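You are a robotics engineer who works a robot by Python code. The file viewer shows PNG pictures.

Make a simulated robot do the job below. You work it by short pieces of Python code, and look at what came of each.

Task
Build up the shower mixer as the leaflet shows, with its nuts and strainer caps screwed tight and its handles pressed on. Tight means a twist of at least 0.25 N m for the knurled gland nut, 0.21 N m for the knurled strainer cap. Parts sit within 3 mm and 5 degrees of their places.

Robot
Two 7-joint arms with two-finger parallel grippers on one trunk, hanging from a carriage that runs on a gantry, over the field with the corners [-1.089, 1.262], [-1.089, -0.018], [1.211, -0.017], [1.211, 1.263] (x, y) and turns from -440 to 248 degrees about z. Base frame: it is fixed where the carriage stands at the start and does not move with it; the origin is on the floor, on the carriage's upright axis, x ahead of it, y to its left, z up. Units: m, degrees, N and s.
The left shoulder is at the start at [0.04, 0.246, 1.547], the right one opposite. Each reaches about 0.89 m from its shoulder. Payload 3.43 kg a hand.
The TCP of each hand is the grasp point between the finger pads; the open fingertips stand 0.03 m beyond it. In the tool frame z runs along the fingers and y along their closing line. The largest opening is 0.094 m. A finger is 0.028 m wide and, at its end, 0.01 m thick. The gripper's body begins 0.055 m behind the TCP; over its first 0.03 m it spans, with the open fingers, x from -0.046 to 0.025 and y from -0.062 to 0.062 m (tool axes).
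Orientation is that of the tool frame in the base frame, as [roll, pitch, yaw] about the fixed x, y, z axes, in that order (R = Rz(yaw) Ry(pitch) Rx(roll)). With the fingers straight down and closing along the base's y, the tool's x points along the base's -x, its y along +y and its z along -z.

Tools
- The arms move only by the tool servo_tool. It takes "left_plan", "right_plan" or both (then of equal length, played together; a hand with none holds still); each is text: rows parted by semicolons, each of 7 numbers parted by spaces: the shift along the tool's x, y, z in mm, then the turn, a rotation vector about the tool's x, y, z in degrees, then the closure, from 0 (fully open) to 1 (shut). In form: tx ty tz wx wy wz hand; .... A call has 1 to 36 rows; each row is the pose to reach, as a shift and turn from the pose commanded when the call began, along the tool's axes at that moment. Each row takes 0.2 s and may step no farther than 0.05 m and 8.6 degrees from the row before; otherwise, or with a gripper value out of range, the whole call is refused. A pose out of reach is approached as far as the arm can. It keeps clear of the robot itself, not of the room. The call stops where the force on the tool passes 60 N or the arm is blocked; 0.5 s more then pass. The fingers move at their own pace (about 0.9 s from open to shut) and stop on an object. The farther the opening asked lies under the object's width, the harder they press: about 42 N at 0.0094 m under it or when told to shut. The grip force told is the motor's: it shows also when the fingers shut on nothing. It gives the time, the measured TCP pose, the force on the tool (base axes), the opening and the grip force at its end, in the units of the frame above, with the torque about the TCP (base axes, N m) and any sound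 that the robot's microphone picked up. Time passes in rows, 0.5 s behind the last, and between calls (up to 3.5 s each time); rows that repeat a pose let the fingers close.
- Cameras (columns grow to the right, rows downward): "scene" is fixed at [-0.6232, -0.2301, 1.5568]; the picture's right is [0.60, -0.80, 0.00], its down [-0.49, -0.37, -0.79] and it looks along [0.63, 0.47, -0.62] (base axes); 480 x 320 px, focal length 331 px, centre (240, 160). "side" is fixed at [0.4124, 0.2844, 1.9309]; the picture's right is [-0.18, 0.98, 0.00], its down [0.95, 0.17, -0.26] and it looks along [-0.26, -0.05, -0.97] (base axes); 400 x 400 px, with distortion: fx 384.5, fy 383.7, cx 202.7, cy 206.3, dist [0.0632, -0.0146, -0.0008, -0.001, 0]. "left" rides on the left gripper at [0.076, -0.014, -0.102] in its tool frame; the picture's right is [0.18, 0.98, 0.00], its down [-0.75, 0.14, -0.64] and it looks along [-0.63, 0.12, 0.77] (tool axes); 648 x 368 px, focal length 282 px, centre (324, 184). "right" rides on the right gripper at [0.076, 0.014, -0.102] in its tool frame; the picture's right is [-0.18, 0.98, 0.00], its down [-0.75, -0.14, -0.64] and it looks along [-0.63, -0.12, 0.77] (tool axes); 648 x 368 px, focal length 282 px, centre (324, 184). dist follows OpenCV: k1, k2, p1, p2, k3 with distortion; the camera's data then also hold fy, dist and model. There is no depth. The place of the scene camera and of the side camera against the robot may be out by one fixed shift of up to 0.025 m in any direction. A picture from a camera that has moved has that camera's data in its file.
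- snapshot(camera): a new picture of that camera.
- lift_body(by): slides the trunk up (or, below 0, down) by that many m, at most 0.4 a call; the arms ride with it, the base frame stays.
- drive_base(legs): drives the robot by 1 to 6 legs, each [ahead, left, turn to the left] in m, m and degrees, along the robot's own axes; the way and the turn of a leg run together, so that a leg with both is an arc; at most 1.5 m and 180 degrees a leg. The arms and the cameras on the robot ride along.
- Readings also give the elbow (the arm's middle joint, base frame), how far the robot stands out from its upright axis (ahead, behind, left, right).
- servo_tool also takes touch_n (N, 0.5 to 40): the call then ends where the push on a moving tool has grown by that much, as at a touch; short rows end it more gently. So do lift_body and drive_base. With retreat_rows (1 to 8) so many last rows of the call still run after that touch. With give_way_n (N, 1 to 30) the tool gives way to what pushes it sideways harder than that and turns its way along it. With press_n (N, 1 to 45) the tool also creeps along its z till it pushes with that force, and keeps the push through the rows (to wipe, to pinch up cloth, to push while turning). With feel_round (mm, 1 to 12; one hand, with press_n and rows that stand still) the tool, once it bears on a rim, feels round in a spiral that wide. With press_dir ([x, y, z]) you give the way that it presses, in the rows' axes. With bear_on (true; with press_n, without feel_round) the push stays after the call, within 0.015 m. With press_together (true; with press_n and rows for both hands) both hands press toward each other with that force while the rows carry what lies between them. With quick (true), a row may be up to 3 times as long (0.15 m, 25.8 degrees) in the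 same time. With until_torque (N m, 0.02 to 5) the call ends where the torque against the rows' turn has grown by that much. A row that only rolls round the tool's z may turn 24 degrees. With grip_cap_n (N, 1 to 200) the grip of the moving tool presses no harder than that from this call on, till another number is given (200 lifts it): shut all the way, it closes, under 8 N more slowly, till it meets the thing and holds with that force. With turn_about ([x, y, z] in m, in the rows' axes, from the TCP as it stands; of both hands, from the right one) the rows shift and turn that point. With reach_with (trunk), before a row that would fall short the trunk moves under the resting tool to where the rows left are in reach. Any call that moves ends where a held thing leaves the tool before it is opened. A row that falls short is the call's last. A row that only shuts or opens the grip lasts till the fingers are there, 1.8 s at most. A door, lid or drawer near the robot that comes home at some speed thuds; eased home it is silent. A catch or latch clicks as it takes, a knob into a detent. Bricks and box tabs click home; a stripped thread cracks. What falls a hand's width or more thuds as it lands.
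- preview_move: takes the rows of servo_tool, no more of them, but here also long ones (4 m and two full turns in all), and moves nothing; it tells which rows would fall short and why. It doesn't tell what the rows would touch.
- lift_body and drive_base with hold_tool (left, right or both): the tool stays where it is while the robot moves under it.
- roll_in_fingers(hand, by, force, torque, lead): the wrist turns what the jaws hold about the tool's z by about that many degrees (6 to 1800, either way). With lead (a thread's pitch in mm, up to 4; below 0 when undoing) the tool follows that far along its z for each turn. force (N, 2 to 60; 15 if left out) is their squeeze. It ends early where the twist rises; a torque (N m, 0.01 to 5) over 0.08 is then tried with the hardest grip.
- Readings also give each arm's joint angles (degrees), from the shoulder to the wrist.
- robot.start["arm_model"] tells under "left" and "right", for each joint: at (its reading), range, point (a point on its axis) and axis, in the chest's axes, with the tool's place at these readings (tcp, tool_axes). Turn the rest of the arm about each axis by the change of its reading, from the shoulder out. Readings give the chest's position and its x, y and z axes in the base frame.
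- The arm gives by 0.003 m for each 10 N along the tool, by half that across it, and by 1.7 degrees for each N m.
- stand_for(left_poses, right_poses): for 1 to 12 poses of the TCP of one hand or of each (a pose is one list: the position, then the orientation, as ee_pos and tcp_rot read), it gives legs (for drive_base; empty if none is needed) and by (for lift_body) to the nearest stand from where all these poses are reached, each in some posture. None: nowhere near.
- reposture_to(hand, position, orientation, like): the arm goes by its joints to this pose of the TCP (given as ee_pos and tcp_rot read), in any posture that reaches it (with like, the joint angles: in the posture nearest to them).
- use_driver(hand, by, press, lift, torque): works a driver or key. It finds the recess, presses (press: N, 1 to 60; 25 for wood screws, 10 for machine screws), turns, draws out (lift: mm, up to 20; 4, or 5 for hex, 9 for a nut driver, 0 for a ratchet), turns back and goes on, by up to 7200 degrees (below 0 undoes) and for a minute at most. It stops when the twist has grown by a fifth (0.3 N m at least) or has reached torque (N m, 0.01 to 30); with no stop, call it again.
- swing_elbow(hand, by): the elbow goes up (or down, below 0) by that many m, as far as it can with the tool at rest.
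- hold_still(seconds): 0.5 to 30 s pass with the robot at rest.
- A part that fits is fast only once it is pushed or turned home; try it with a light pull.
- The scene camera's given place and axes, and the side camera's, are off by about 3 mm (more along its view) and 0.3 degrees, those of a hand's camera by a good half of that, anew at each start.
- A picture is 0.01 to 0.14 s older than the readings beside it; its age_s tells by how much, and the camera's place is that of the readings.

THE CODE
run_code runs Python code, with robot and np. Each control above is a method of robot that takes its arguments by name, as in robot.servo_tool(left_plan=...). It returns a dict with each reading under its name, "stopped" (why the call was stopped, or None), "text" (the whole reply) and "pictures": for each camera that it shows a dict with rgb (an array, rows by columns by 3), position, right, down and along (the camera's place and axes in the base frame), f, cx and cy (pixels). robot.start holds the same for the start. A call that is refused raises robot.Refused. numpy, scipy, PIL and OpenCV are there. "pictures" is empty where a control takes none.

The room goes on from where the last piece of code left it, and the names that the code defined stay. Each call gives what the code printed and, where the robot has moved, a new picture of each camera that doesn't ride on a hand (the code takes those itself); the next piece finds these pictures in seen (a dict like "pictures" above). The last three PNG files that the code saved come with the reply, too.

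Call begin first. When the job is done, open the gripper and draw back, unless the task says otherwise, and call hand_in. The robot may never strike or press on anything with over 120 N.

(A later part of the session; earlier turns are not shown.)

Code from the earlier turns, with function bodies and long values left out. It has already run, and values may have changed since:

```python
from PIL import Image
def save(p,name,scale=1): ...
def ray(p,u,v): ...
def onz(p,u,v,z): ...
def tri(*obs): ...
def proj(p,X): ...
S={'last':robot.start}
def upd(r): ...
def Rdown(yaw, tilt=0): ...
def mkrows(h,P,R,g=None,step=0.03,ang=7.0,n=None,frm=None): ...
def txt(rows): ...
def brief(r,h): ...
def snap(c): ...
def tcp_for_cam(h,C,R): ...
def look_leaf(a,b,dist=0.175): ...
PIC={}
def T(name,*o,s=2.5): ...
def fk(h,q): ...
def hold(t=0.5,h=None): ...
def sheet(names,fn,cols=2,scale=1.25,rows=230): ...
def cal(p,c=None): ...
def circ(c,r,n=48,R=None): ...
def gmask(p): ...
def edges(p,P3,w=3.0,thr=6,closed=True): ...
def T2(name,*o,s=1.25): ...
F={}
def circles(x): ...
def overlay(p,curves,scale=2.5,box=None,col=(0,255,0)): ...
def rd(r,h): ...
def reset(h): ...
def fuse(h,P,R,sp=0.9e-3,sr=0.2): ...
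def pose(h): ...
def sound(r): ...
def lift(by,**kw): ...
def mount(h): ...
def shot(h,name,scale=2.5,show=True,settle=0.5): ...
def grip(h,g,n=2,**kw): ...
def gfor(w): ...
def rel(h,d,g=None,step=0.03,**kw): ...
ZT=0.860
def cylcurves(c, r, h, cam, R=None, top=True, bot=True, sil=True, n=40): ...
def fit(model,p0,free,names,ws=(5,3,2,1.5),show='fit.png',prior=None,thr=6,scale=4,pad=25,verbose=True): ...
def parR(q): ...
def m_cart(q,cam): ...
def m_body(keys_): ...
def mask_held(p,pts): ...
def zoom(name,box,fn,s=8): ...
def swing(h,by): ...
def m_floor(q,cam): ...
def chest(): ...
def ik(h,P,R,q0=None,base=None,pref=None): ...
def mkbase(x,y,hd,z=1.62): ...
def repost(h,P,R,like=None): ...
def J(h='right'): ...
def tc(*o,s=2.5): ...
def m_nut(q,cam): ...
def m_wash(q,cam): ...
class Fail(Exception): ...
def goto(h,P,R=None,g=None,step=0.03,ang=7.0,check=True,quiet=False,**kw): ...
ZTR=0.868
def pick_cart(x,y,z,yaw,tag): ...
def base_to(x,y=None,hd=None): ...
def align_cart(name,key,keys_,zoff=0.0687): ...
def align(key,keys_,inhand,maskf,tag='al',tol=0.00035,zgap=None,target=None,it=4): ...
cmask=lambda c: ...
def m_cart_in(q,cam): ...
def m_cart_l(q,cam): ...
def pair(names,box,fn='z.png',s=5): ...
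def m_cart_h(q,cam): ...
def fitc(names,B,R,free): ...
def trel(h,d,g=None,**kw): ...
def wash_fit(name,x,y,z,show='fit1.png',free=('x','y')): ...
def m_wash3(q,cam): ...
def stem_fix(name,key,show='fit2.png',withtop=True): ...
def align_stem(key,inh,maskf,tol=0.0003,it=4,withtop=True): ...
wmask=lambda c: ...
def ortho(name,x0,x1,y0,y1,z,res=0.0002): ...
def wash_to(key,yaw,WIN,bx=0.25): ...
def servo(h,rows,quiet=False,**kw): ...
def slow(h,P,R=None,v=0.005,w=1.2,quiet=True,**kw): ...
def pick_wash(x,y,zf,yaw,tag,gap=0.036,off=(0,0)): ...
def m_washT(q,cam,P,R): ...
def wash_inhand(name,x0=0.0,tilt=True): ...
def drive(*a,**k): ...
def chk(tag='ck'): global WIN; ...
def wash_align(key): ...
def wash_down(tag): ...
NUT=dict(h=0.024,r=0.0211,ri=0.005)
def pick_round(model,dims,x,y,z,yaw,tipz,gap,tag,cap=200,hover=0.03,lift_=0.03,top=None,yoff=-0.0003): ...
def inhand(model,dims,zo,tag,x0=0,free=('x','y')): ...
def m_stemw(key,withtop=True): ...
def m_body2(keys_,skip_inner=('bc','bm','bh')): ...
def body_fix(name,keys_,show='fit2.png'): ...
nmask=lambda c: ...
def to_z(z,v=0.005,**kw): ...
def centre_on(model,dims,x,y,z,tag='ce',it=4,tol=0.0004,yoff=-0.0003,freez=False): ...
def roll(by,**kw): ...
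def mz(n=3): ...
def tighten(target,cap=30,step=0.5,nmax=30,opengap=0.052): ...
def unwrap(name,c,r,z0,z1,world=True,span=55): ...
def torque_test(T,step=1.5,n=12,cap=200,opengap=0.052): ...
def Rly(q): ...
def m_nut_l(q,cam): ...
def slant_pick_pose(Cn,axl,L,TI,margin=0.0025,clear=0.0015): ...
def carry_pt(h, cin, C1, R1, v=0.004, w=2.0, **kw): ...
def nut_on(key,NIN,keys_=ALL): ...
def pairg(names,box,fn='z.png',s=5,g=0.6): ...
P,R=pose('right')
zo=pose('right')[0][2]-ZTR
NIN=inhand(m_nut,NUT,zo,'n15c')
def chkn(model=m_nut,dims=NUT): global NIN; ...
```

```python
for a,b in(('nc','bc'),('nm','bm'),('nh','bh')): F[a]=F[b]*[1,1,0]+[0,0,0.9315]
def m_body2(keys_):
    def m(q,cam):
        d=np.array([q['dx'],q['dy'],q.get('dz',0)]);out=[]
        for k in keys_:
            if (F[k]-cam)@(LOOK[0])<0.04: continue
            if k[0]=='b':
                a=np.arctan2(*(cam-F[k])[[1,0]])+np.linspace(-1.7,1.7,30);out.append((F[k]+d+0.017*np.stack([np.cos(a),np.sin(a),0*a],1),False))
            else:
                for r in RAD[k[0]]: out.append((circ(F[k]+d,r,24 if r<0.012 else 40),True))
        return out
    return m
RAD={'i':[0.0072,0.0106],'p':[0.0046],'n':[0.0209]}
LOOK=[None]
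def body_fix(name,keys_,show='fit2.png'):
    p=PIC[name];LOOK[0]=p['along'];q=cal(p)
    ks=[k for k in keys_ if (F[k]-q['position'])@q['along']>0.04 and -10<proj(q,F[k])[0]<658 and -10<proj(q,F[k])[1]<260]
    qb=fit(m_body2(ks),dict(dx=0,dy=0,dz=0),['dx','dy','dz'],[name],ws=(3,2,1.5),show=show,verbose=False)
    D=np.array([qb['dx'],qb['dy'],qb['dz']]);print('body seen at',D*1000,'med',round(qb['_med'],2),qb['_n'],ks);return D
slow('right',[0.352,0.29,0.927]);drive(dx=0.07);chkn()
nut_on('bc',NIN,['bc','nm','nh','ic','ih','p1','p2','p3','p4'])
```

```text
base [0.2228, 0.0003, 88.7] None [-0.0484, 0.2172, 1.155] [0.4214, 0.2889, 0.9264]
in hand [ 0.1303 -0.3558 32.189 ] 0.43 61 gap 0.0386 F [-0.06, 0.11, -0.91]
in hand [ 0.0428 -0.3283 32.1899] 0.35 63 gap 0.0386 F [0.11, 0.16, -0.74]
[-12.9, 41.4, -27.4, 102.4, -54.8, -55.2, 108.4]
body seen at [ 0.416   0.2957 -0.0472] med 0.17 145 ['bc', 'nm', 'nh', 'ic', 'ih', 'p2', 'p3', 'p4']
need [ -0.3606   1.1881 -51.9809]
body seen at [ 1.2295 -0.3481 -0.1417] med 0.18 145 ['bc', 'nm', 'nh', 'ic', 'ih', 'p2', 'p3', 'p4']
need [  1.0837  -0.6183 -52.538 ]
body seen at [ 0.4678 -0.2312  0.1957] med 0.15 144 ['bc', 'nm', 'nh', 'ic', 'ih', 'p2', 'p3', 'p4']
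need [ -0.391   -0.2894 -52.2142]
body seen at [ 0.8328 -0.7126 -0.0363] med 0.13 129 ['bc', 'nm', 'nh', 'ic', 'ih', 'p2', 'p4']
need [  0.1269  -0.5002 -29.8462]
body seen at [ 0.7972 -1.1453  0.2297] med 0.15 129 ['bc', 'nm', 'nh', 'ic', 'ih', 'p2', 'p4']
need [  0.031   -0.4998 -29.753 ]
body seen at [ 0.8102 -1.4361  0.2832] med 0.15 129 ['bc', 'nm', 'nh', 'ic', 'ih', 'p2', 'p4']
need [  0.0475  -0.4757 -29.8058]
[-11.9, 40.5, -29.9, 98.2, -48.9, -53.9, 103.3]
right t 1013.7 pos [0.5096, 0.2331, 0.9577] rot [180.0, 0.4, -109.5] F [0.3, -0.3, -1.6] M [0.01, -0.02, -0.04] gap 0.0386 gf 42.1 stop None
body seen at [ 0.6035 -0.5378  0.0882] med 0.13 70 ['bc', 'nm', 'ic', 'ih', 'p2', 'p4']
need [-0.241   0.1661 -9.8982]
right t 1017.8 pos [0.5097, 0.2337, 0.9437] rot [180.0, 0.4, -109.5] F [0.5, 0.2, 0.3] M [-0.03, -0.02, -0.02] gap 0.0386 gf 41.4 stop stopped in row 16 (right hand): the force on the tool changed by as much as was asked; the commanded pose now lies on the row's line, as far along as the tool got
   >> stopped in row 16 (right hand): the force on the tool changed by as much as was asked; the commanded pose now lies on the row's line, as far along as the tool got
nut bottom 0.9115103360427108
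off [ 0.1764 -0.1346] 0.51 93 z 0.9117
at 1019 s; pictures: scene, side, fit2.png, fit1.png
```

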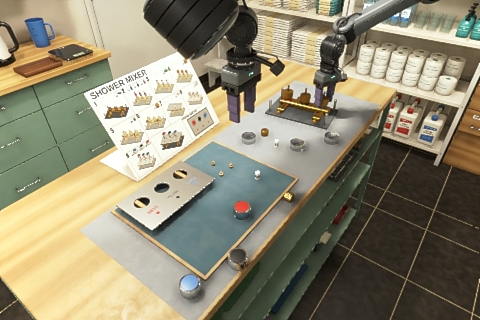

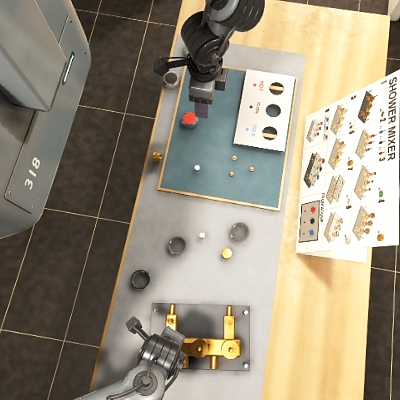

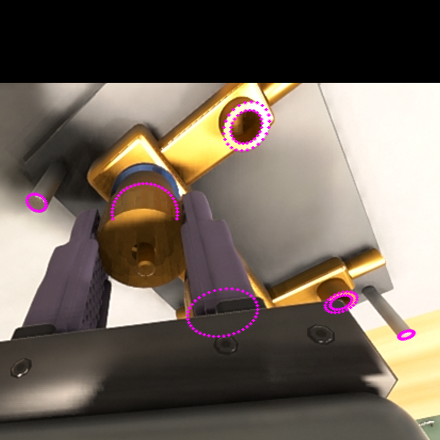

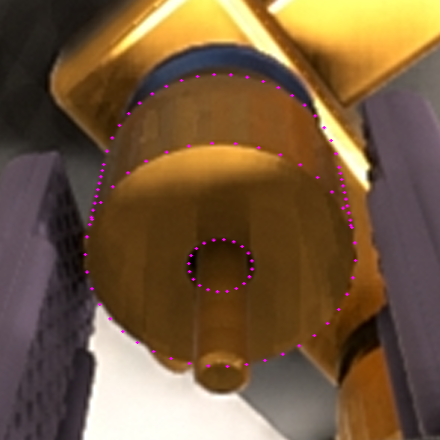

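```python
r=roll(900,force=15,lead=1.5,torque=0.35)
for i in range(3):
    if r['stopped']: break
    grip('right',gfor(0.054),quiet=True)
    goto('right',pose('right')[0],Rdown(70),quiet=True)
    centre_on(m_nut,NUT,*F['bc'][:2],0.9077,it=2)
    r=roll(540,force=15,lead=1.5,torque=0.35)
centre_on(m_nut,NUT,*F['bc'][:2],0.907,it=2)
torque_test(0.38,n=16)
torque_test(0.33,n=16)
```

```text
right t 1086.3 pos [0.5075, 0.2329, 0.9384] rot [-180.0, 0.9, -108.5] F [0.8, 0.1, 0.3] M [0.03, -0.01, -0.05] gap 0.0587 gf 0.0 stop None
   >> fingers rolled: 900.0
   >> strokes: 7
[-15.8, 33.1, -24.7, 91.3, -37.4, -54.7, 84.4]
off [0.9482 0.0432] 0.5 77 z 0.9077
off [-0.4145  0.1554] 0.41 75 z 0.9077
right t 1124.0 pos [0.5082, 0.2328, 0.9374] rot [-180.0, 0.2, -31.6] F [-0.6, -0.8, 0.4] M [0.02, 0.0, 0.01] gap 0.0588 gf 0.1 stop the twist at the wrist rose to the torque asked for
   >> fingers rolled: 166.0
   >> strokes: 4
   >> stopped: the twist at the wrist rose to the torque asked for
[4.3, 46.3, -56.8, 90.4, -39.1, -43.7, 34.4]
off [ 0.5989 -0.1994] 0.34 85 z 0.907
off [-0.0914  0.6496] 0.34 86 z 0.907
right t 1132.6 pos [0.5092, 0.2334, 0.9375] rot [-180.0, 0.1, -53.5] F [0.3, 1.5, 0.2] M [0.23, -0.37, -0.11] gap 0.0384 gf 42.2 stop stopped in row 16 (right hand): the torque grew by the amount asked; the commanded pose is now the measured one
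   >> stopped in row 16 (right hand): the torque grew by the amount asked; the commanded pose is now the measured one
turned 21.9 m0 0.13 M [0.23, -0.37, -0.11] stopped in row 16 (right hand): the torque grew by the amount asked; the commanded pose is now the measured one
right t 1135.9 pos [0.5092, 0.2334, 0.9374] rot [180.0, 0.2, -54.0] F [-1.3, -0.5, 0.5] M [0.28, -0.11, -0.09] gap 0.0384 gf 41.6 stop stopped in row 3 (right hand): the torque grew by the amount asked; the commanded pose is now the measured one
   >> stopped in row 3 (right hand): the torque grew by the amount asked; the commanded pose is now the measured one
turned 0.8 m0 -0.02 M [0.28, -0.11, -0.09] stopped in row 3 (right hand): the torque grew by the amount asked; the commanded pose is now the measured one
at 1137 s; pictures: scene, side, fit1.png
```

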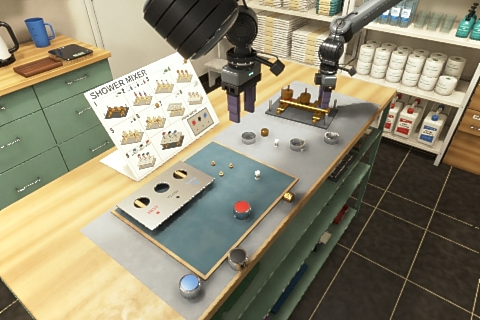

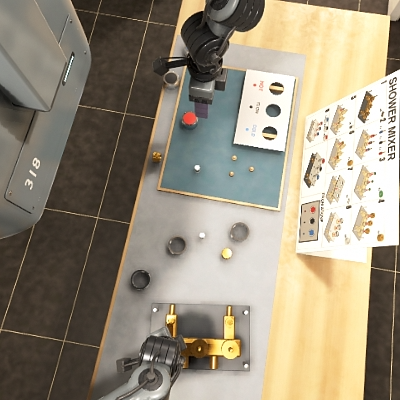

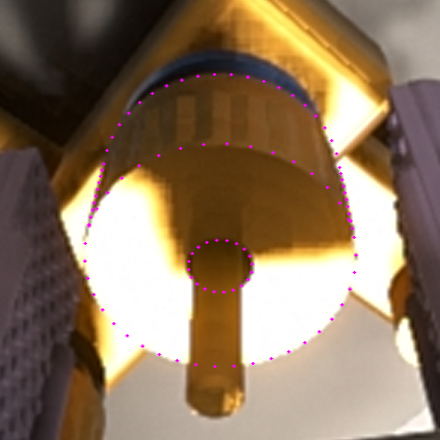

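```python
rel('right',[0,0,0.075],quiet=True)
goto('right',[0.42,0.25,1.01],Rdown(90),g=gfor(0.04),quiet=True);J()
base_to(0.03,0.0)
goto('right',[0.214,0.262,0.94],Rdown(90),quiet=True);J()
shot('right','p0',show=False)
goto('right',[0.214,0.255,0.93],Rdown(60,25),quiet=True);J()
shot('right','p1',show=False)
def m_str(q,cam):
    c=np.array([q['x'],q['y'],q['z']]);R=parR(q)
    return cylcurves(c+R.apply([0,0,q['h']-q['hc']]),q['r'],q['hc'],cam,R,n=28)+cylcurves(c,q['rb'],0.001,cam,R,top=False,sil=False,n=28)
qs=fit(m_str,dict(x=0.214,y=0.263,z=ZT,h=0.024,hc=0.008,r=0.0065,rb=0.0065),['x','y','h','hc','r','rb'],['p0','p1','o8'],ws=(4,3,2,1.5),pad=15)
def m_ifloor(q,cam): return [(circ([F[q['k']][0],F[q['k']][1],q['z']],0.0072,24),True)]
Image.fromarray(np.hstack([overlay(PIC[n],[circ(F[k]*[1,1,0]+[0,0,z],0.0072,20) for z in(0.901,0.887)],scale=7,box=(int(u-30),int(max(v-30,0)),int(u-30)+60,int(max(v-30,0))+60)) for n,k in(('e3','ic'),('e4','ih'),('e1','ic')) for u,v in [proj(cal(PIC[n]),F[k])]])).save('z.png')
```

```text
[-3.5, 32.2, -36.3, 101.0, -63.1, -64.0, 101.4]
base [0.0308, 0.002, 88.3] None [-0.2438, 0.2192, 1.1538] [0.2234, 0.2506, 1.0093]
[1.5, 30.2, -46.8, 86.9, -42.3, -57.5, 86.6]
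[7.1, 32.9, -82.9, 87.7, 28.0, -62.5, 87.4]
{'x': 0.2128, 'y': 0.2613, 'z': 0.86, 'h': 0.0254, 'hc': 0.0079, 'r': 0.0069, 'rb': 0.0051, '_med': 0.2474, '_n': 172.0}
at 1145 s; pictures: scene, side, fit.png, z.png
```

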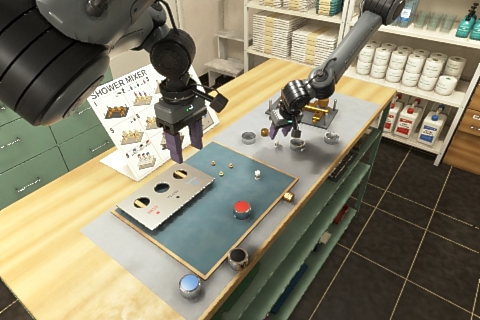

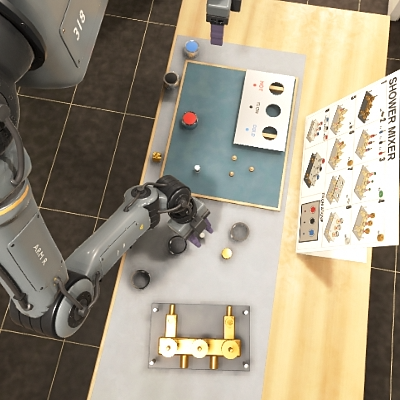

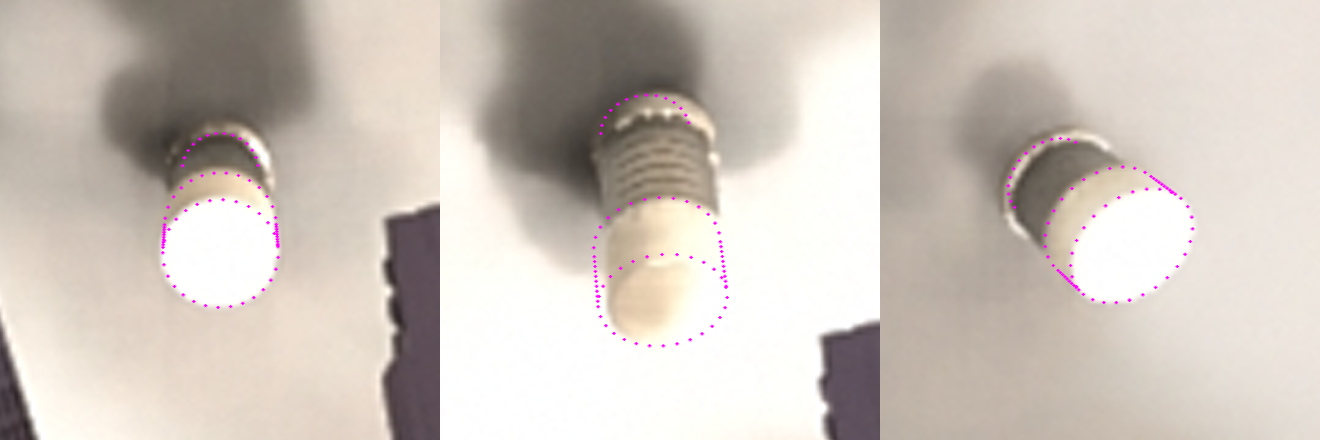

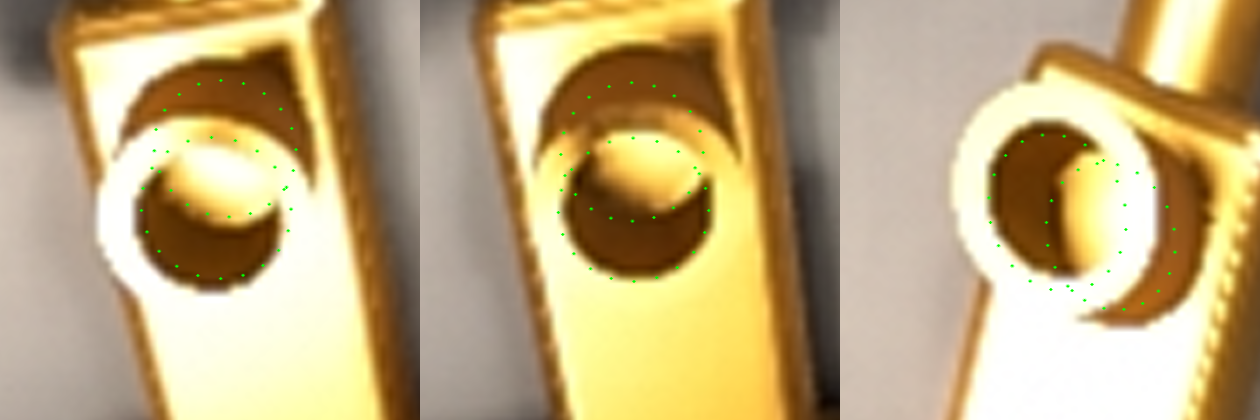

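```python
def m_str(q,cam):
    c=np.array([q['x'],q['y'],q['z']]);R=parR(q)
    return cylcurves(c+R.apply([0,0,q['h']-q['hc']]),q['r'],q['hc'],cam,R,n=28)+cylcurves(c,q['r'],0.001,cam,R,top=False,sil=False,n=36)+cylcurves(c+R.apply([0,0,0.002]),q['rm'],q['h']-q['hc']-0.004,cam,R,top=False,bot=False)
goto('right',[0.213,0.2615,0.925],Rdown(90),quiet=True);J()
shot('right','p2',show=False)
qs=fit(m_str,dict(x=0.213,y=0.2615,z=ZT,h=0.025,hc=0.008,r=0.0066,rm=0.006),['x','y','h','hc','r','rm'],['p2','p0','o8'],ws=(2,1.5,1.2),pad=15)
```

```text
[2.8, 29.4, -49.3, 83.0, -39.4, -55.5, 84.9]
{'x': 0.2126, 'y': 0.2614, 'z': 0.86, 'h': 0.025, 'hc': 0.0081, 'r': 0.0069, 'rm': 0.0063, '_med': 0.2889, '_n': 266.0}
at 1147 s; pictures: scene, side, fit.png
```

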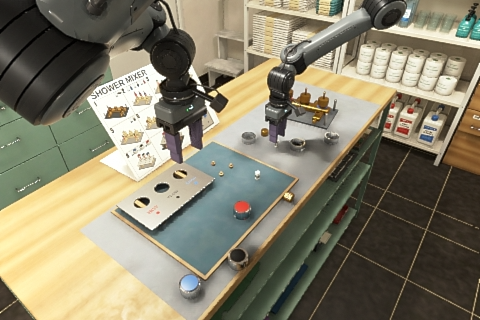

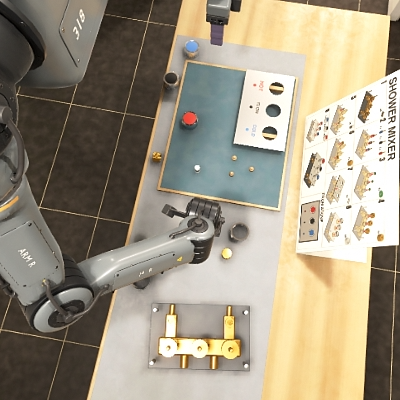

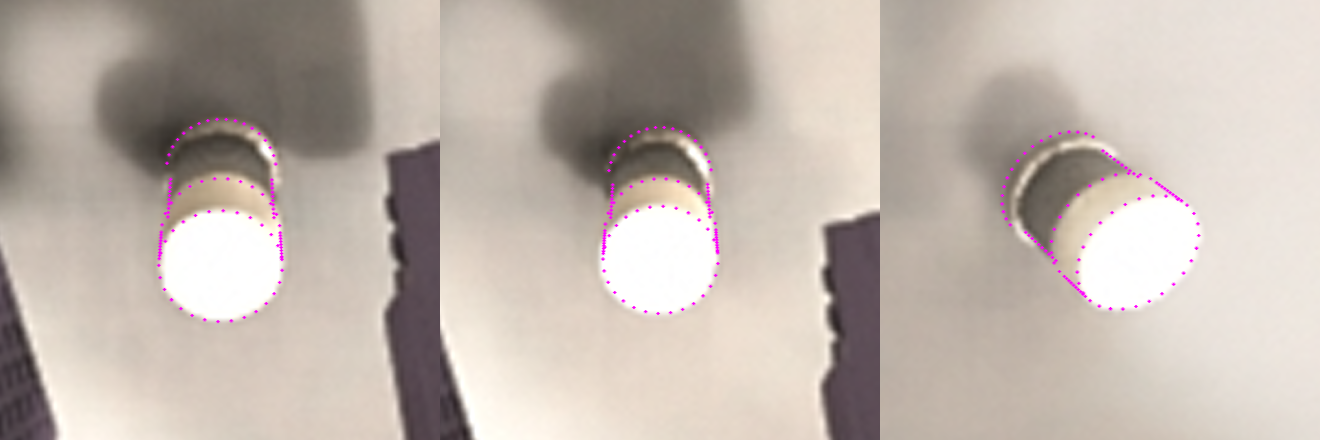

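```python
STR=dict(h=0.025,hc=0.008,r=0.0068,rm=0.0062)
NIN=pick_round(m_str,STR,qs['x'],qs['y'],ZT,90,0.0155,0.028,'p3',cap=200,lift_=0.006,hover=0.015)
```

```text
off [ 0.2363 -0.2357] 0.34 90
off [-0.1396  0.8623] 0.37 98
off [ 0.7562 -0.3357] 0.38 94
off [-0.5488  0.1265] 0.33 95
off [-0.0146 -0.8062] 0.34 92
right t 1156.2 pos [0.2132, 0.2629, 0.9055] rot [179.9, 0.0, -90.0] F [0.2, 0.8, -0.3] M [-0.01, -0.02, 0.0] gap 0.0123 gf 41.8 stop None
in hand [ 0.2787 -0.8138 45.5788] 0.23 42 gap 0.0123 F [-0.31, 0.19, 0.03]
at 1157 s; pictures: scene, side, fit1.png, fit2.png
```

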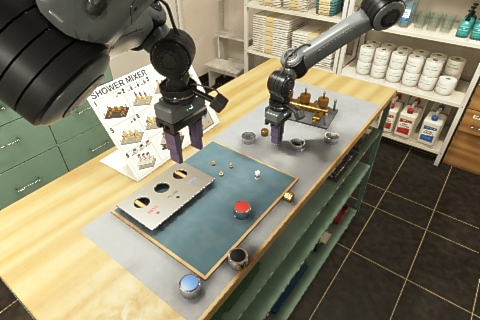

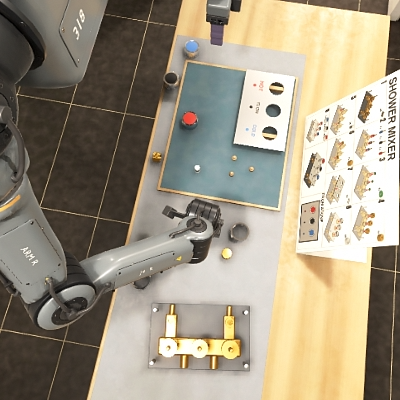

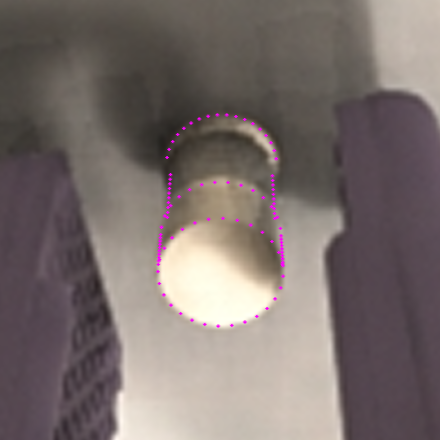

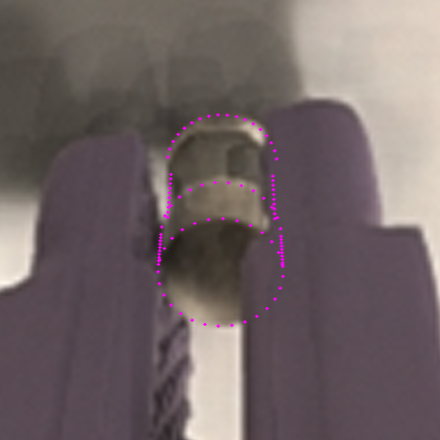

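```python
NIN[1]=-0.0005
smask=lambda c:[circ(c,0.0068),circ(c+[0,0,0.025],0.0068)]
def chks():
    v=inhand(m_str,STR,NIN[2],'ck',x0=NIN[0])
    if abs(v[0]-NIN[0])>0.0007: raise Fail('moved in hand')
drive(dx=0.14);chks()
slow('right',[0.36,0.33,0.912]);chks()
slow('right',[0.36,0.33,0.955]);chks()
R=pose('right')[1]
slow('right',np.r_[(F['ih']-R.apply(NIN))[:2],0.955]);J()
KS=['ic','ih','p1','p2','p3','p4','nc','nm','nh']
align('ih',KS,NIN,smask,it=4,tol=0.0005)
zoom('al',(280,60,370,160),'z.png',6)
pair(['p3c','ck'],(290,90,360,170),'z2.png',6)
```

```text
base [0.1722, 0.0026, 88.5] None [-0.1005, 0.2207, 1.1538] [0.356, 0.2628, 0.9112]
in hand [ 0.2638 -0.8266 45.5776] 0.2 38 gap 0.0123 F [0.45, -0.1, 0.41]
in hand [ 0.2699 -0.8029 45.5776] 0.2 40 gap 0.0123 F [0.05, 0.42, -0.55]
in hand [ 0.1394 -0.7953 45.5776] 0.27 29 gap 0.0123 F [0.03, -0.28, -0.16]
[12.2, 28.3, -37.5, 73.0, -53.9, -52.1, 82.2]
body seen at [ 0.4885  1.2909 -1.6645] med 0.23 110 ['ih', 'p3', 'p4', 'nm', 'nh']
need [ 0.982   1.9018 -8.6867]
body seen at [ 0.7257  1.2279 -1.1591] med 0.27 123 ['ih', 'p3', 'p4', 'nm', 'nh']
need [ 0.0233 -0.1213 -8.6393]
at 1171 s; pictures: scene, side, fit2.png, z.png, z2.png
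```

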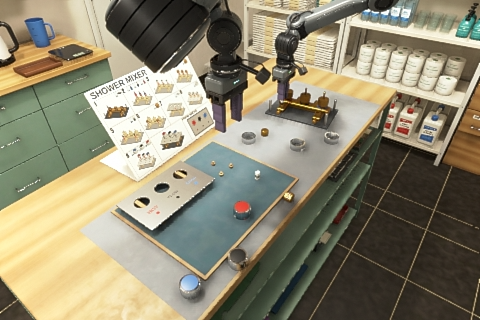

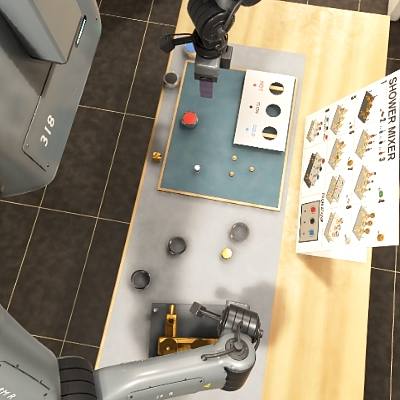

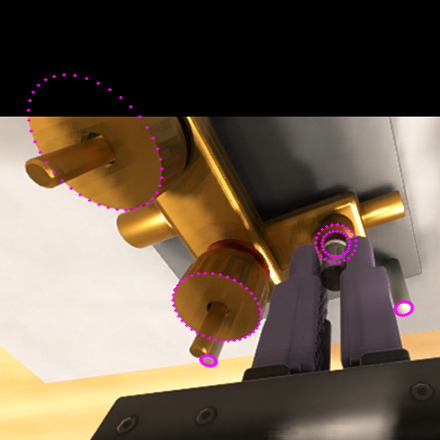

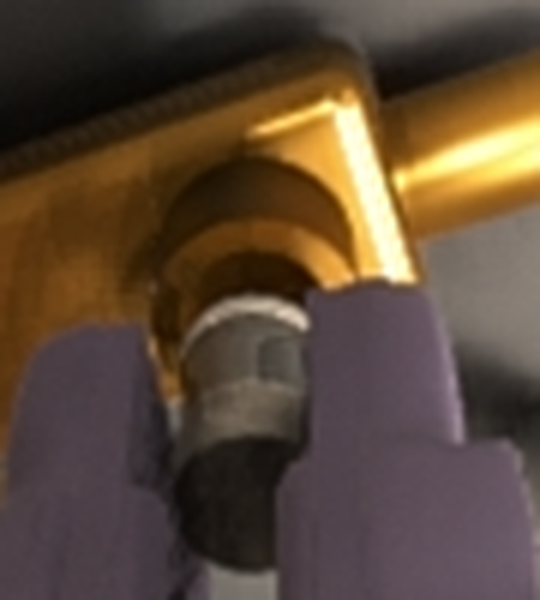

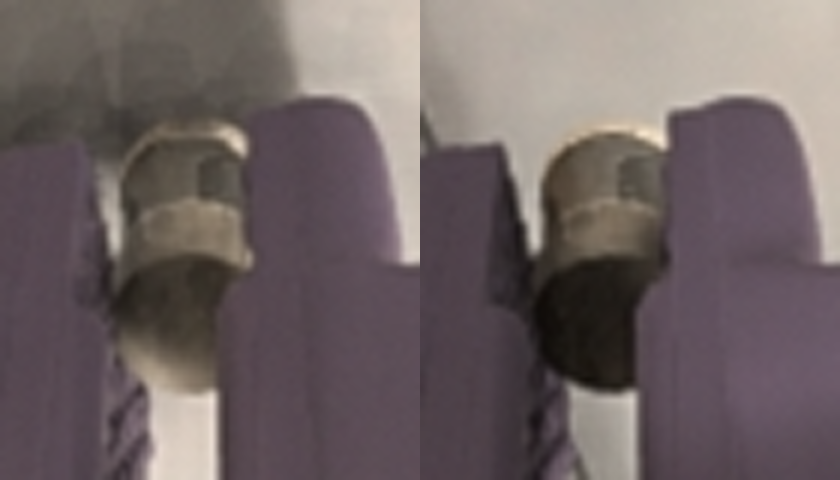

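```python
print(pose('right'), NIN, STR, F, RAD)
```

```text
(array([0.4252, 0.3731, 0.9547]), Rotation.from_matrix(array([[-0.0002, -1.    , -0.0016],
                            [-1.    ,  0.0002,  0.0002],
                            [-0.0002,  0.0016, -1.    ]]))) [ 0.0003 -0.0005  0.0456] {'h': 0.025, 'hc': 0.008, 'r': 0.0068, 'rm': 0.0062} {'bm': array([0.4974, 0.3073, 0.9155]), 'bc': array([0.5089, 0.2335, 0.9155]), 'bh': array([0.4859, 0.381 , 0.9155]), 'ic': array([0.4479, 0.2241, 0.9016]), 'ih': array([0.4249, 0.3714, 0.9016]), 'p1': array([0.4292, 0.1806, 0.9188]), 'p2': array([0.5509, 0.1994, 0.9188]), 'p3': array([0.5162, 0.4261, 0.9188]), 'p4': array([0.3941, 0.407 , 0.9188]), 'nc': array([0.5089, 0.2335, 0.9315]), 'nm': array([0.4974, 0.3073, 0.9315]), 'nh': array([0.4859, 0.381 , 0.9315])} {'i': [0.0072, 0.0106], 'p': [0.0046], 'n': [0.0209]}
at 1171 s; pictures: none, as the robot has not moved
```

```python
rel('right',[0,0,-0.005],step=0.002,touch_n=3)
p=shot('right','s1',show=False);P,R=p['tcp'];c=P+R.apply(NIN);print(c,F['ih'])
mask_held(p,smask(c));D=body_fix('s1',KS);print((F['ih']+D-c)*1000)
D2=body_fix('s1',['ic','ih','p1','p2','p3','p4'],show='fit1.png');print((F['ih']+D2-c)*1000)
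uv=proj(cal(p),c);print(uv)
u,v=map(int,uv)
zoom('s1',(u-45,v-45,u+45,v+35),'z.png',10)
```

```text
right t 1172.3 pos [0.4249, 0.3736, 0.9497] rot [179.9, 0.0, -90.0] F [0.1, -0.2, -0.5] M [-0.01, 0.01, -0.01] gap 0.0123 gf 42.7 stop None
[0.4254 0.3728 0.9043] [0.4249 0.3714 0.9016]
body seen at [ 0.2328  0.1402 -1.4651] med 0.29 112 ['ih', 'p3', 'p4', 'nm', 'nh']
[-0.2655 -1.1893 -4.0812]
body seen at [ 0.2038  0.3213 -1.4997] med 0.27 57 ['ih', 'p3', 'p4']
[-0.2945 -1.0081 -4.1158]
[322.475  120.7345]
at 1173 s; pictures: scene, side, fit2.png, fit1.png, z.png
```

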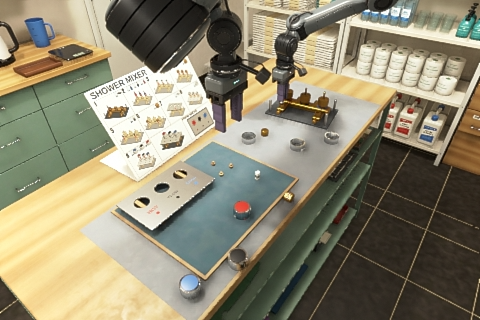

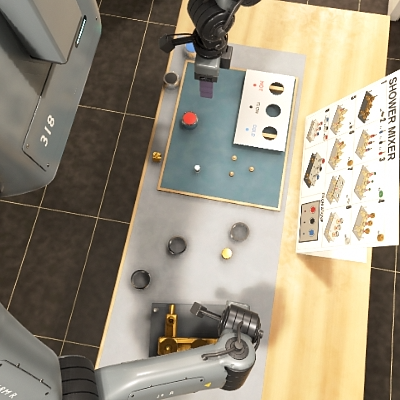

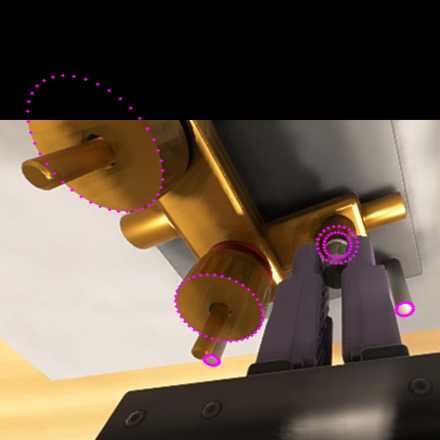

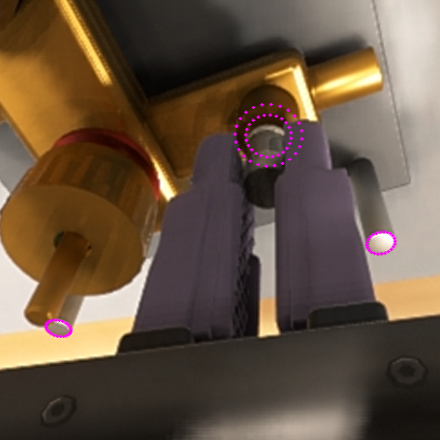

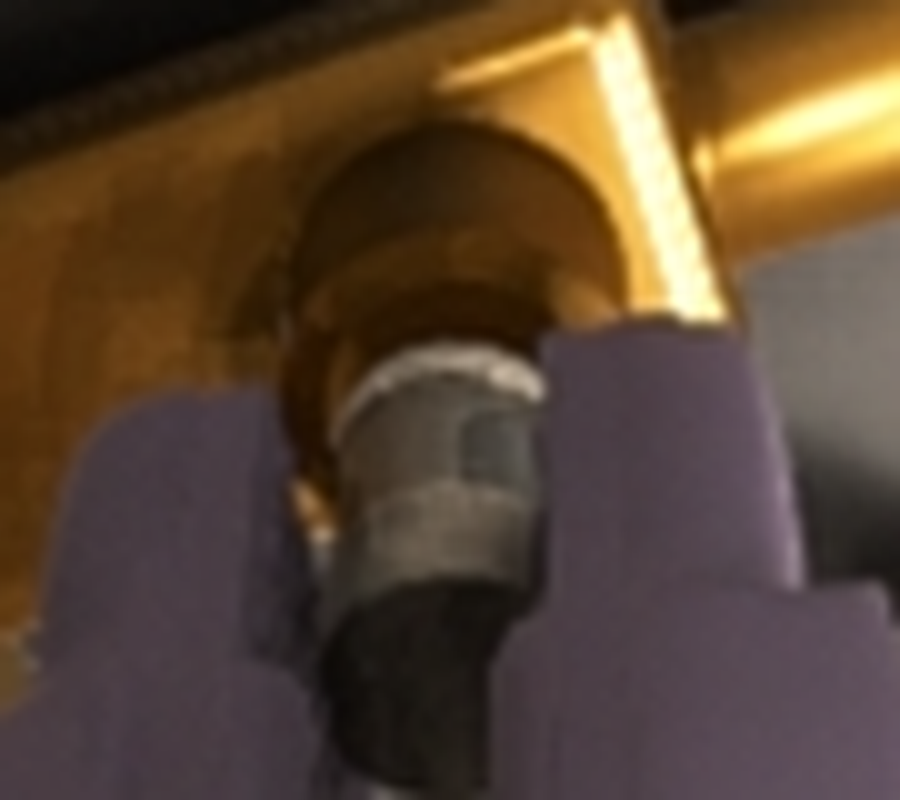

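```python
d=align('ih',KS,NIN,smask,tag='s1')
r=rel('right',[0,0,-0.008],step=0.001,touch_n=3)
p=shot('right','s1',show=False);P,R=p['tcp'];c=P+R.apply(NIN);print(c)
u,v=map(int,proj(cal(p),c))
zoom('s1',(u-45,v-45,u+45,v+35),'z.png',10)
```

```text
body seen at [-0.0495  0.0426 -1.2037] med 0.24 111 ['ih', 'p3', 'p4', 'nm', 'nh']
need [-0.4644 -1.1689 -3.9075]
body seen at [-0.1395  0.4421 -1.2497] med 0.27 108 ['ih', 'p3', 'p4', 'nm', 'nh']
need [-0.0134  0.5217 -3.9248]
body seen at [ 0.3953  0.1617 -1.2258] med 0.3 111 ['ih', 'p3', 'p4', 'nm', 'nh']
need [ 0.7551 -0.3855 -3.9916]
body seen at [-0.2163  0.2621 -0.9598] med 0.25 110 ['ih', 'p3', 'p4', 'nm', 'nh']
need [-0.7475 -0.207  -3.9413]
right t 1178.8 pos [0.4249, 0.3724, 0.9431] rot [179.9, 0.0, -90.0] F [0.1, -0.5, 0.0] M [-0.01, -0.01, -0.02] gap 0.0123 gf 41.8 stop None
[0.4248 0.3717 0.897 ]
at 1179 s; pictures: scene, side, fit2.png, z.png
```

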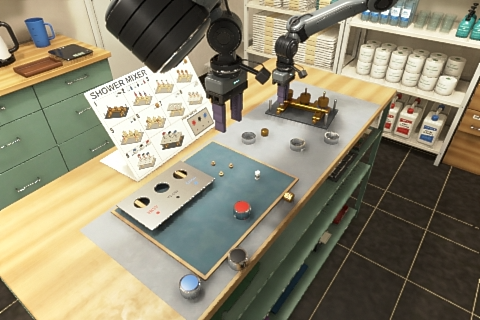

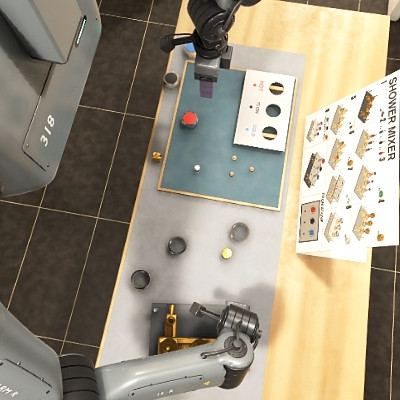

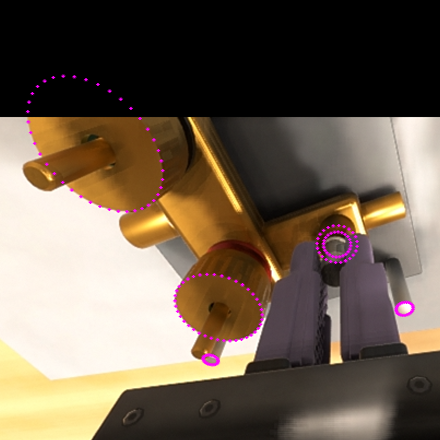

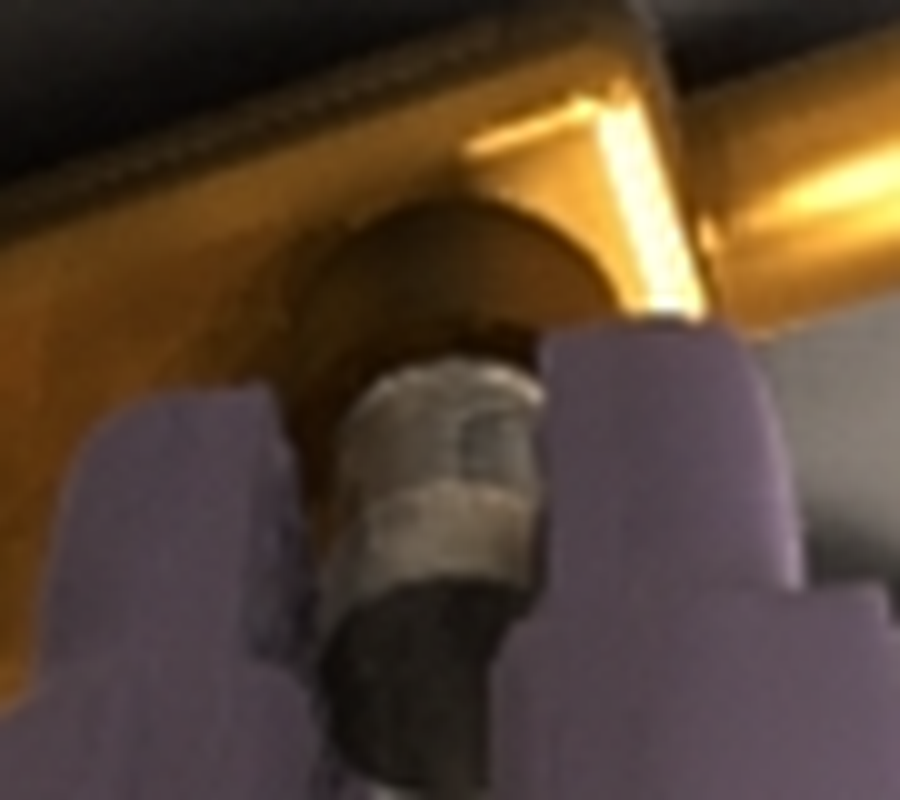

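```python
r=rel('right',[0,0,-0.014],step=0.001,touch_n=3)
p=shot('right','s1',show=False);P,R=p['tcp'];c=P+R.apply(NIN);print(c,S['last'].get('right_mean force'))
u,v=map(int,proj(cal(p),c))
zoom('s1',(u-45,v-45,u+45,v+35),'z.png',10)
```

```text
right t 1182.6 pos [0.425, 0.3719, 0.9327] rot [179.9, 0.0, -90.0] F [0.5, -0.1, 0.7] M [-0.02, 0.02, -0.01] gap 0.0123 gf 41.8 stop stopped in row 14 (right hand): the force on the tool changed by as much as was asked; the commanded pose now lies on the row's line, as far along as the tool got
   >> stopped in row 14 (right hand): the force on the tool changed by as much as was asked; the commanded pose now lies on the row's line, as far along as the tool got
[0.4244 0.372  0.8878] [-0.05, 0.2, 0.36]
at 1183 s; pictures: scene, side, z.png
```

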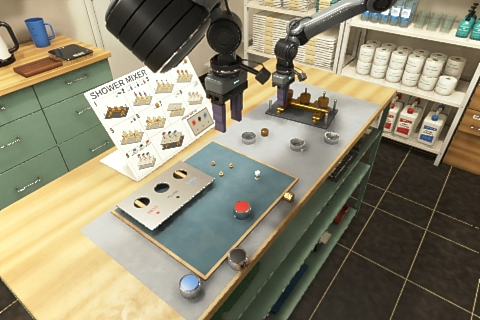

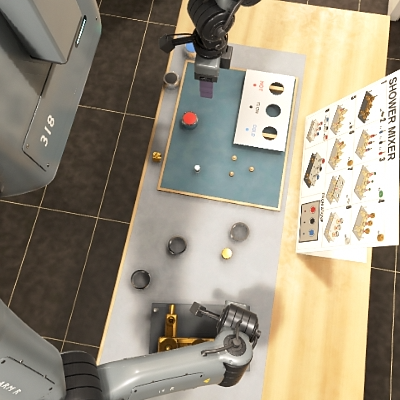

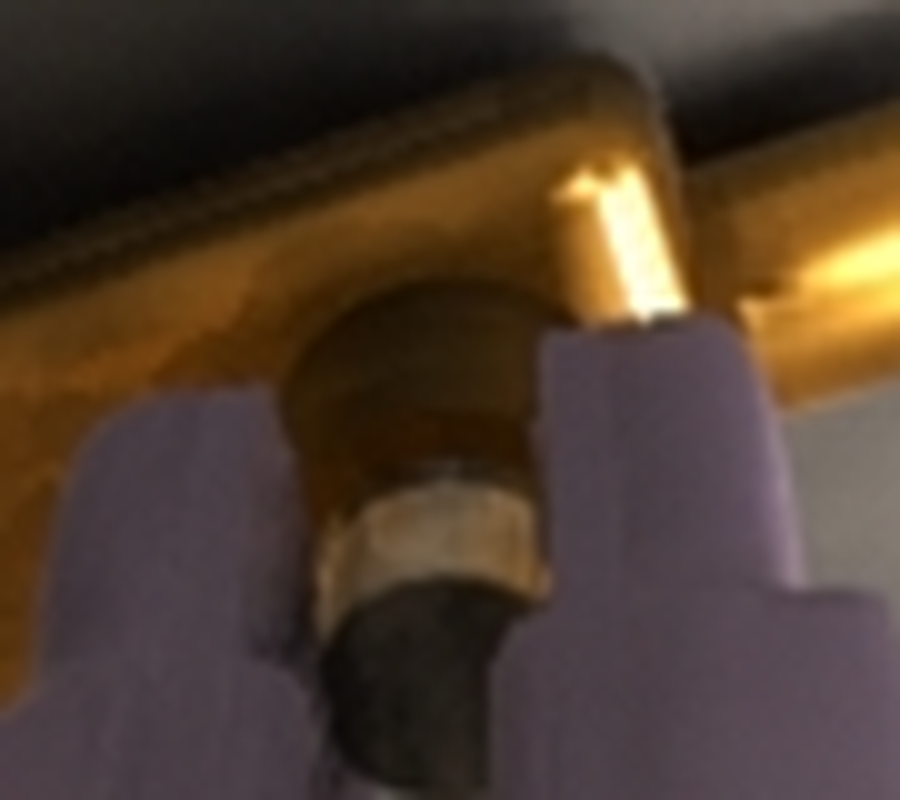

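```python
grip('right',gfor(0.028));rel('right',[0,0,0.03],step=0.006)
p=shot('right','s2',show=False);D=body_fix('s2',KS)
q=fit(m_str,dict(STR,x=F['ih'][0]+D[0],y=F['ih'][1]+D[1],z=0.886),['z'],['s2'],ws=(4,3,2),show='fit1.png');print(q)
u,v=map(int,proj(cal(p),F['ih']))
zoom('s2',(u-45,v-35,u+45,v+45),'z.png',10)
```

```text
right t 1184.5 pos [0.4247, 0.3722, 0.9327] rot [179.9, 0.0, -90.0] F [0.1, -0.7, 0.5] M [-0.01, 0.01, 0.02] gap 0.0284 gf 0.2 stop None
right t 1186.1 pos [0.4258, 0.3737, 0.9622] rot [179.9, -0.1, -90.0] F [0.2, -0.7, 0.6] M [0.0, 0.0, -0.03] gap 0.0284 gf 0.0 stop None
body seen at [-0.56    0.963  -0.0914] med 0.24 109 ['ih', 'p3', 'p4', 'nm', 'nh']
{'h': 0.025, 'hc': 0.008, 'r': 0.0068, 'rm': 0.0062, 'x': 0.4244, 'y': 0.3724, 'z': 0.8858, '_med': 0.7758, '_n': 81.0}
{'h': 0.025, 'hc': 0.008, 'r': 0.0068, 'rm': 0.0062, 'x': np.float64(0.4243662997738366), 'y': np.float64(0.3724078145484896), 'z': np.float64(0.8858382169376083), '_med': 0.7758297169579774, '_n': 81}
at 1187 s; pictures: scene, side, fit2.png, fit1.png, z.png
```

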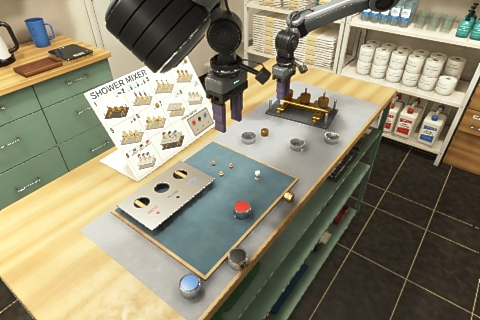

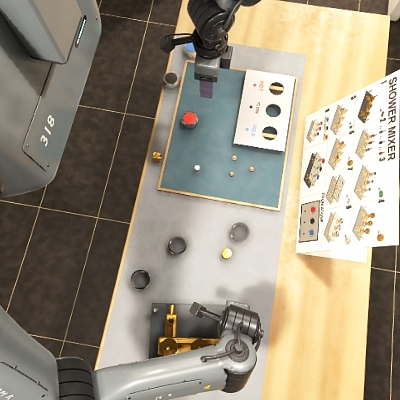

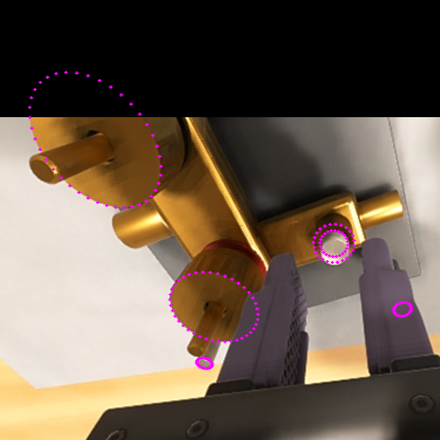

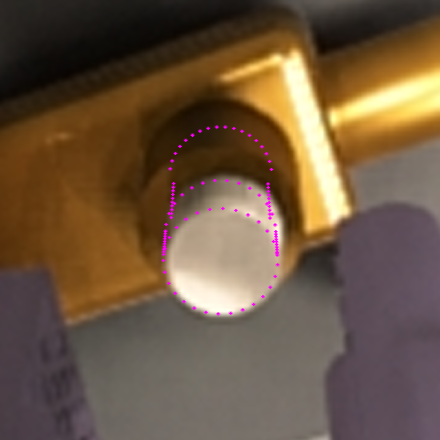

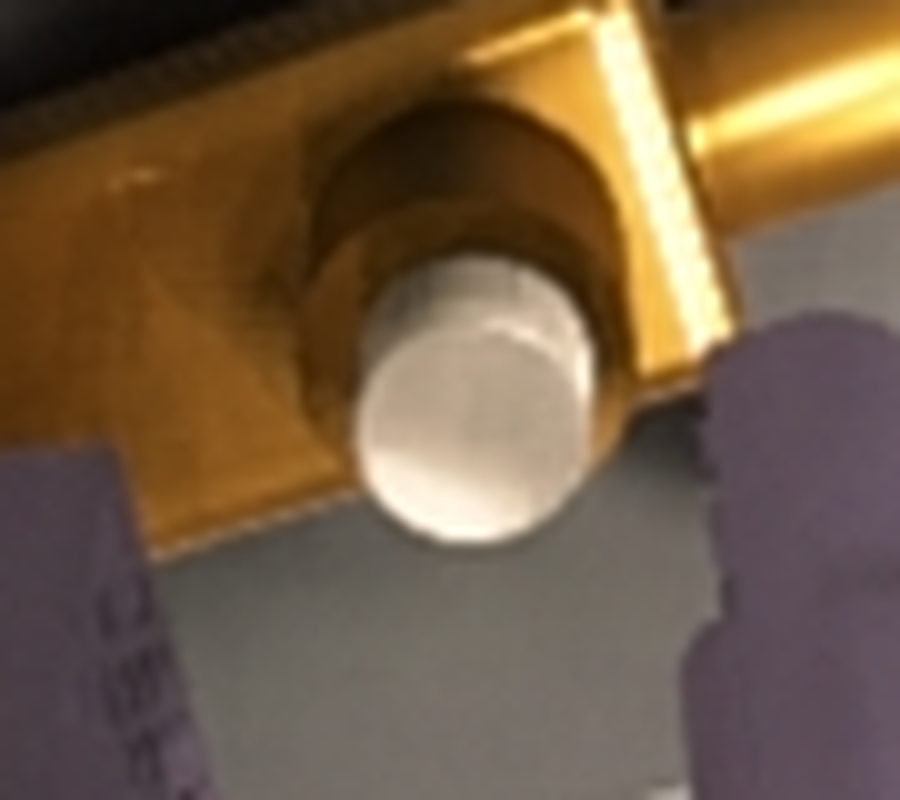

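```python
goto('right',[0.42,0.36,1.0],Rdown(90),step=0.015)
base_to(-0.17,0.003,90)
print(pose('right')[0])
goto('right',[0.022,0.212,0.975],Rdown(90))
shot('right','t0');J()
```

```text
right t 1187.5 pos [0.4197, 0.3587, 0.9991] rot [179.9, 0.0, -90.0] F [0.9, -0.4, -0.7] M [0.01, -0.04, 0.01] gap 0.0284 gf 0.1 stop None
base [-0.1656, 0.0072, 89.9] None [-0.4456, 0.2151, 1.154] [0.0715, 0.3687, 0.9985]
[0.0715 0.3687 0.9985]
right t 1191.8 pos [0.0219, 0.2121, 0.9771] rot [-179.9, 0.0, -89.9] F [0.2, 1.1, -0.1] M [0.01, 0.01, 0.01] gap 0.0284 gf 0.0 stop None
[-9.0, 36.0, -42.5, 101.5, -43.7, -62.3, 91.1]
at 1192 s; pictures: scene, side, t0.png
```

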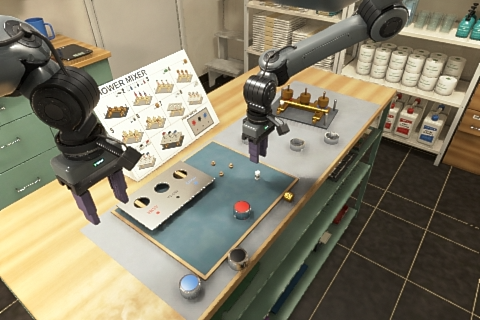

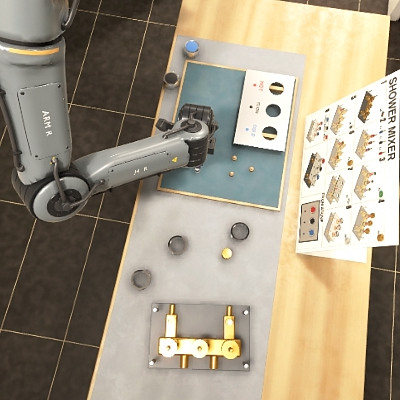

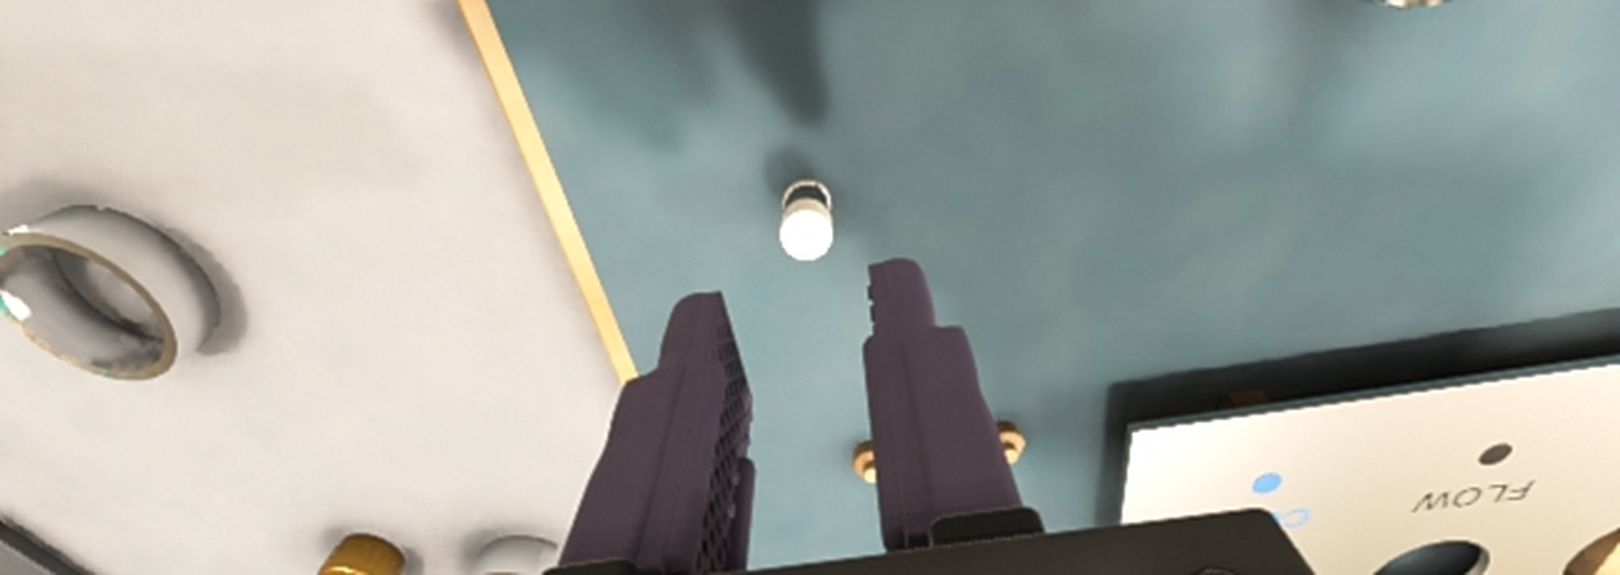

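```python
q=fit(m_str,dict(STR,x=0.022,y=0.212,z=ZTR),['x','y'],['t0'],ws=(8,5,3,2),show='fit.png')
NIN=pick_round(m_str,STR,q['x'],q['y'],ZTR,90,0.0155,0.03,'t1',cap=200,hover=0.02,lift_=0.02)
```

```text
{'h': 0.025, 'hc': 0.008, 'r': 0.0068, 'rm': 0.0062, 'x': 0.0221, 'y': 0.2125, 'z': 0.868, '_med': 0.3736, '_n': 100.0}
off [-0.8578  0.786 ] 0.39 95
off [0.6302 0.3656] 0.28 92
off [-0.3423 -0.3607] 0.24 95
off [0.5525 0.197 ] 0.27 94
off [-0.4467 -0.7613] 0.23 95
right t 1202.5 pos [0.022, 0.2135, 0.9125] rot [179.8, 0.2, -90.0] F [0.4, -0.7, 0.1] M [0.0, -0.05, 0.02] gap 0.0124 gf 42.1 stop None
in hand [ 0.8878 -0.7536 44.9959] 0.38 39 gap 0.0124 F [0.27, -0.1, -0.69]
at 1204 s; pictures: scene, side, fit.png, fit1.png, fit2.png
```

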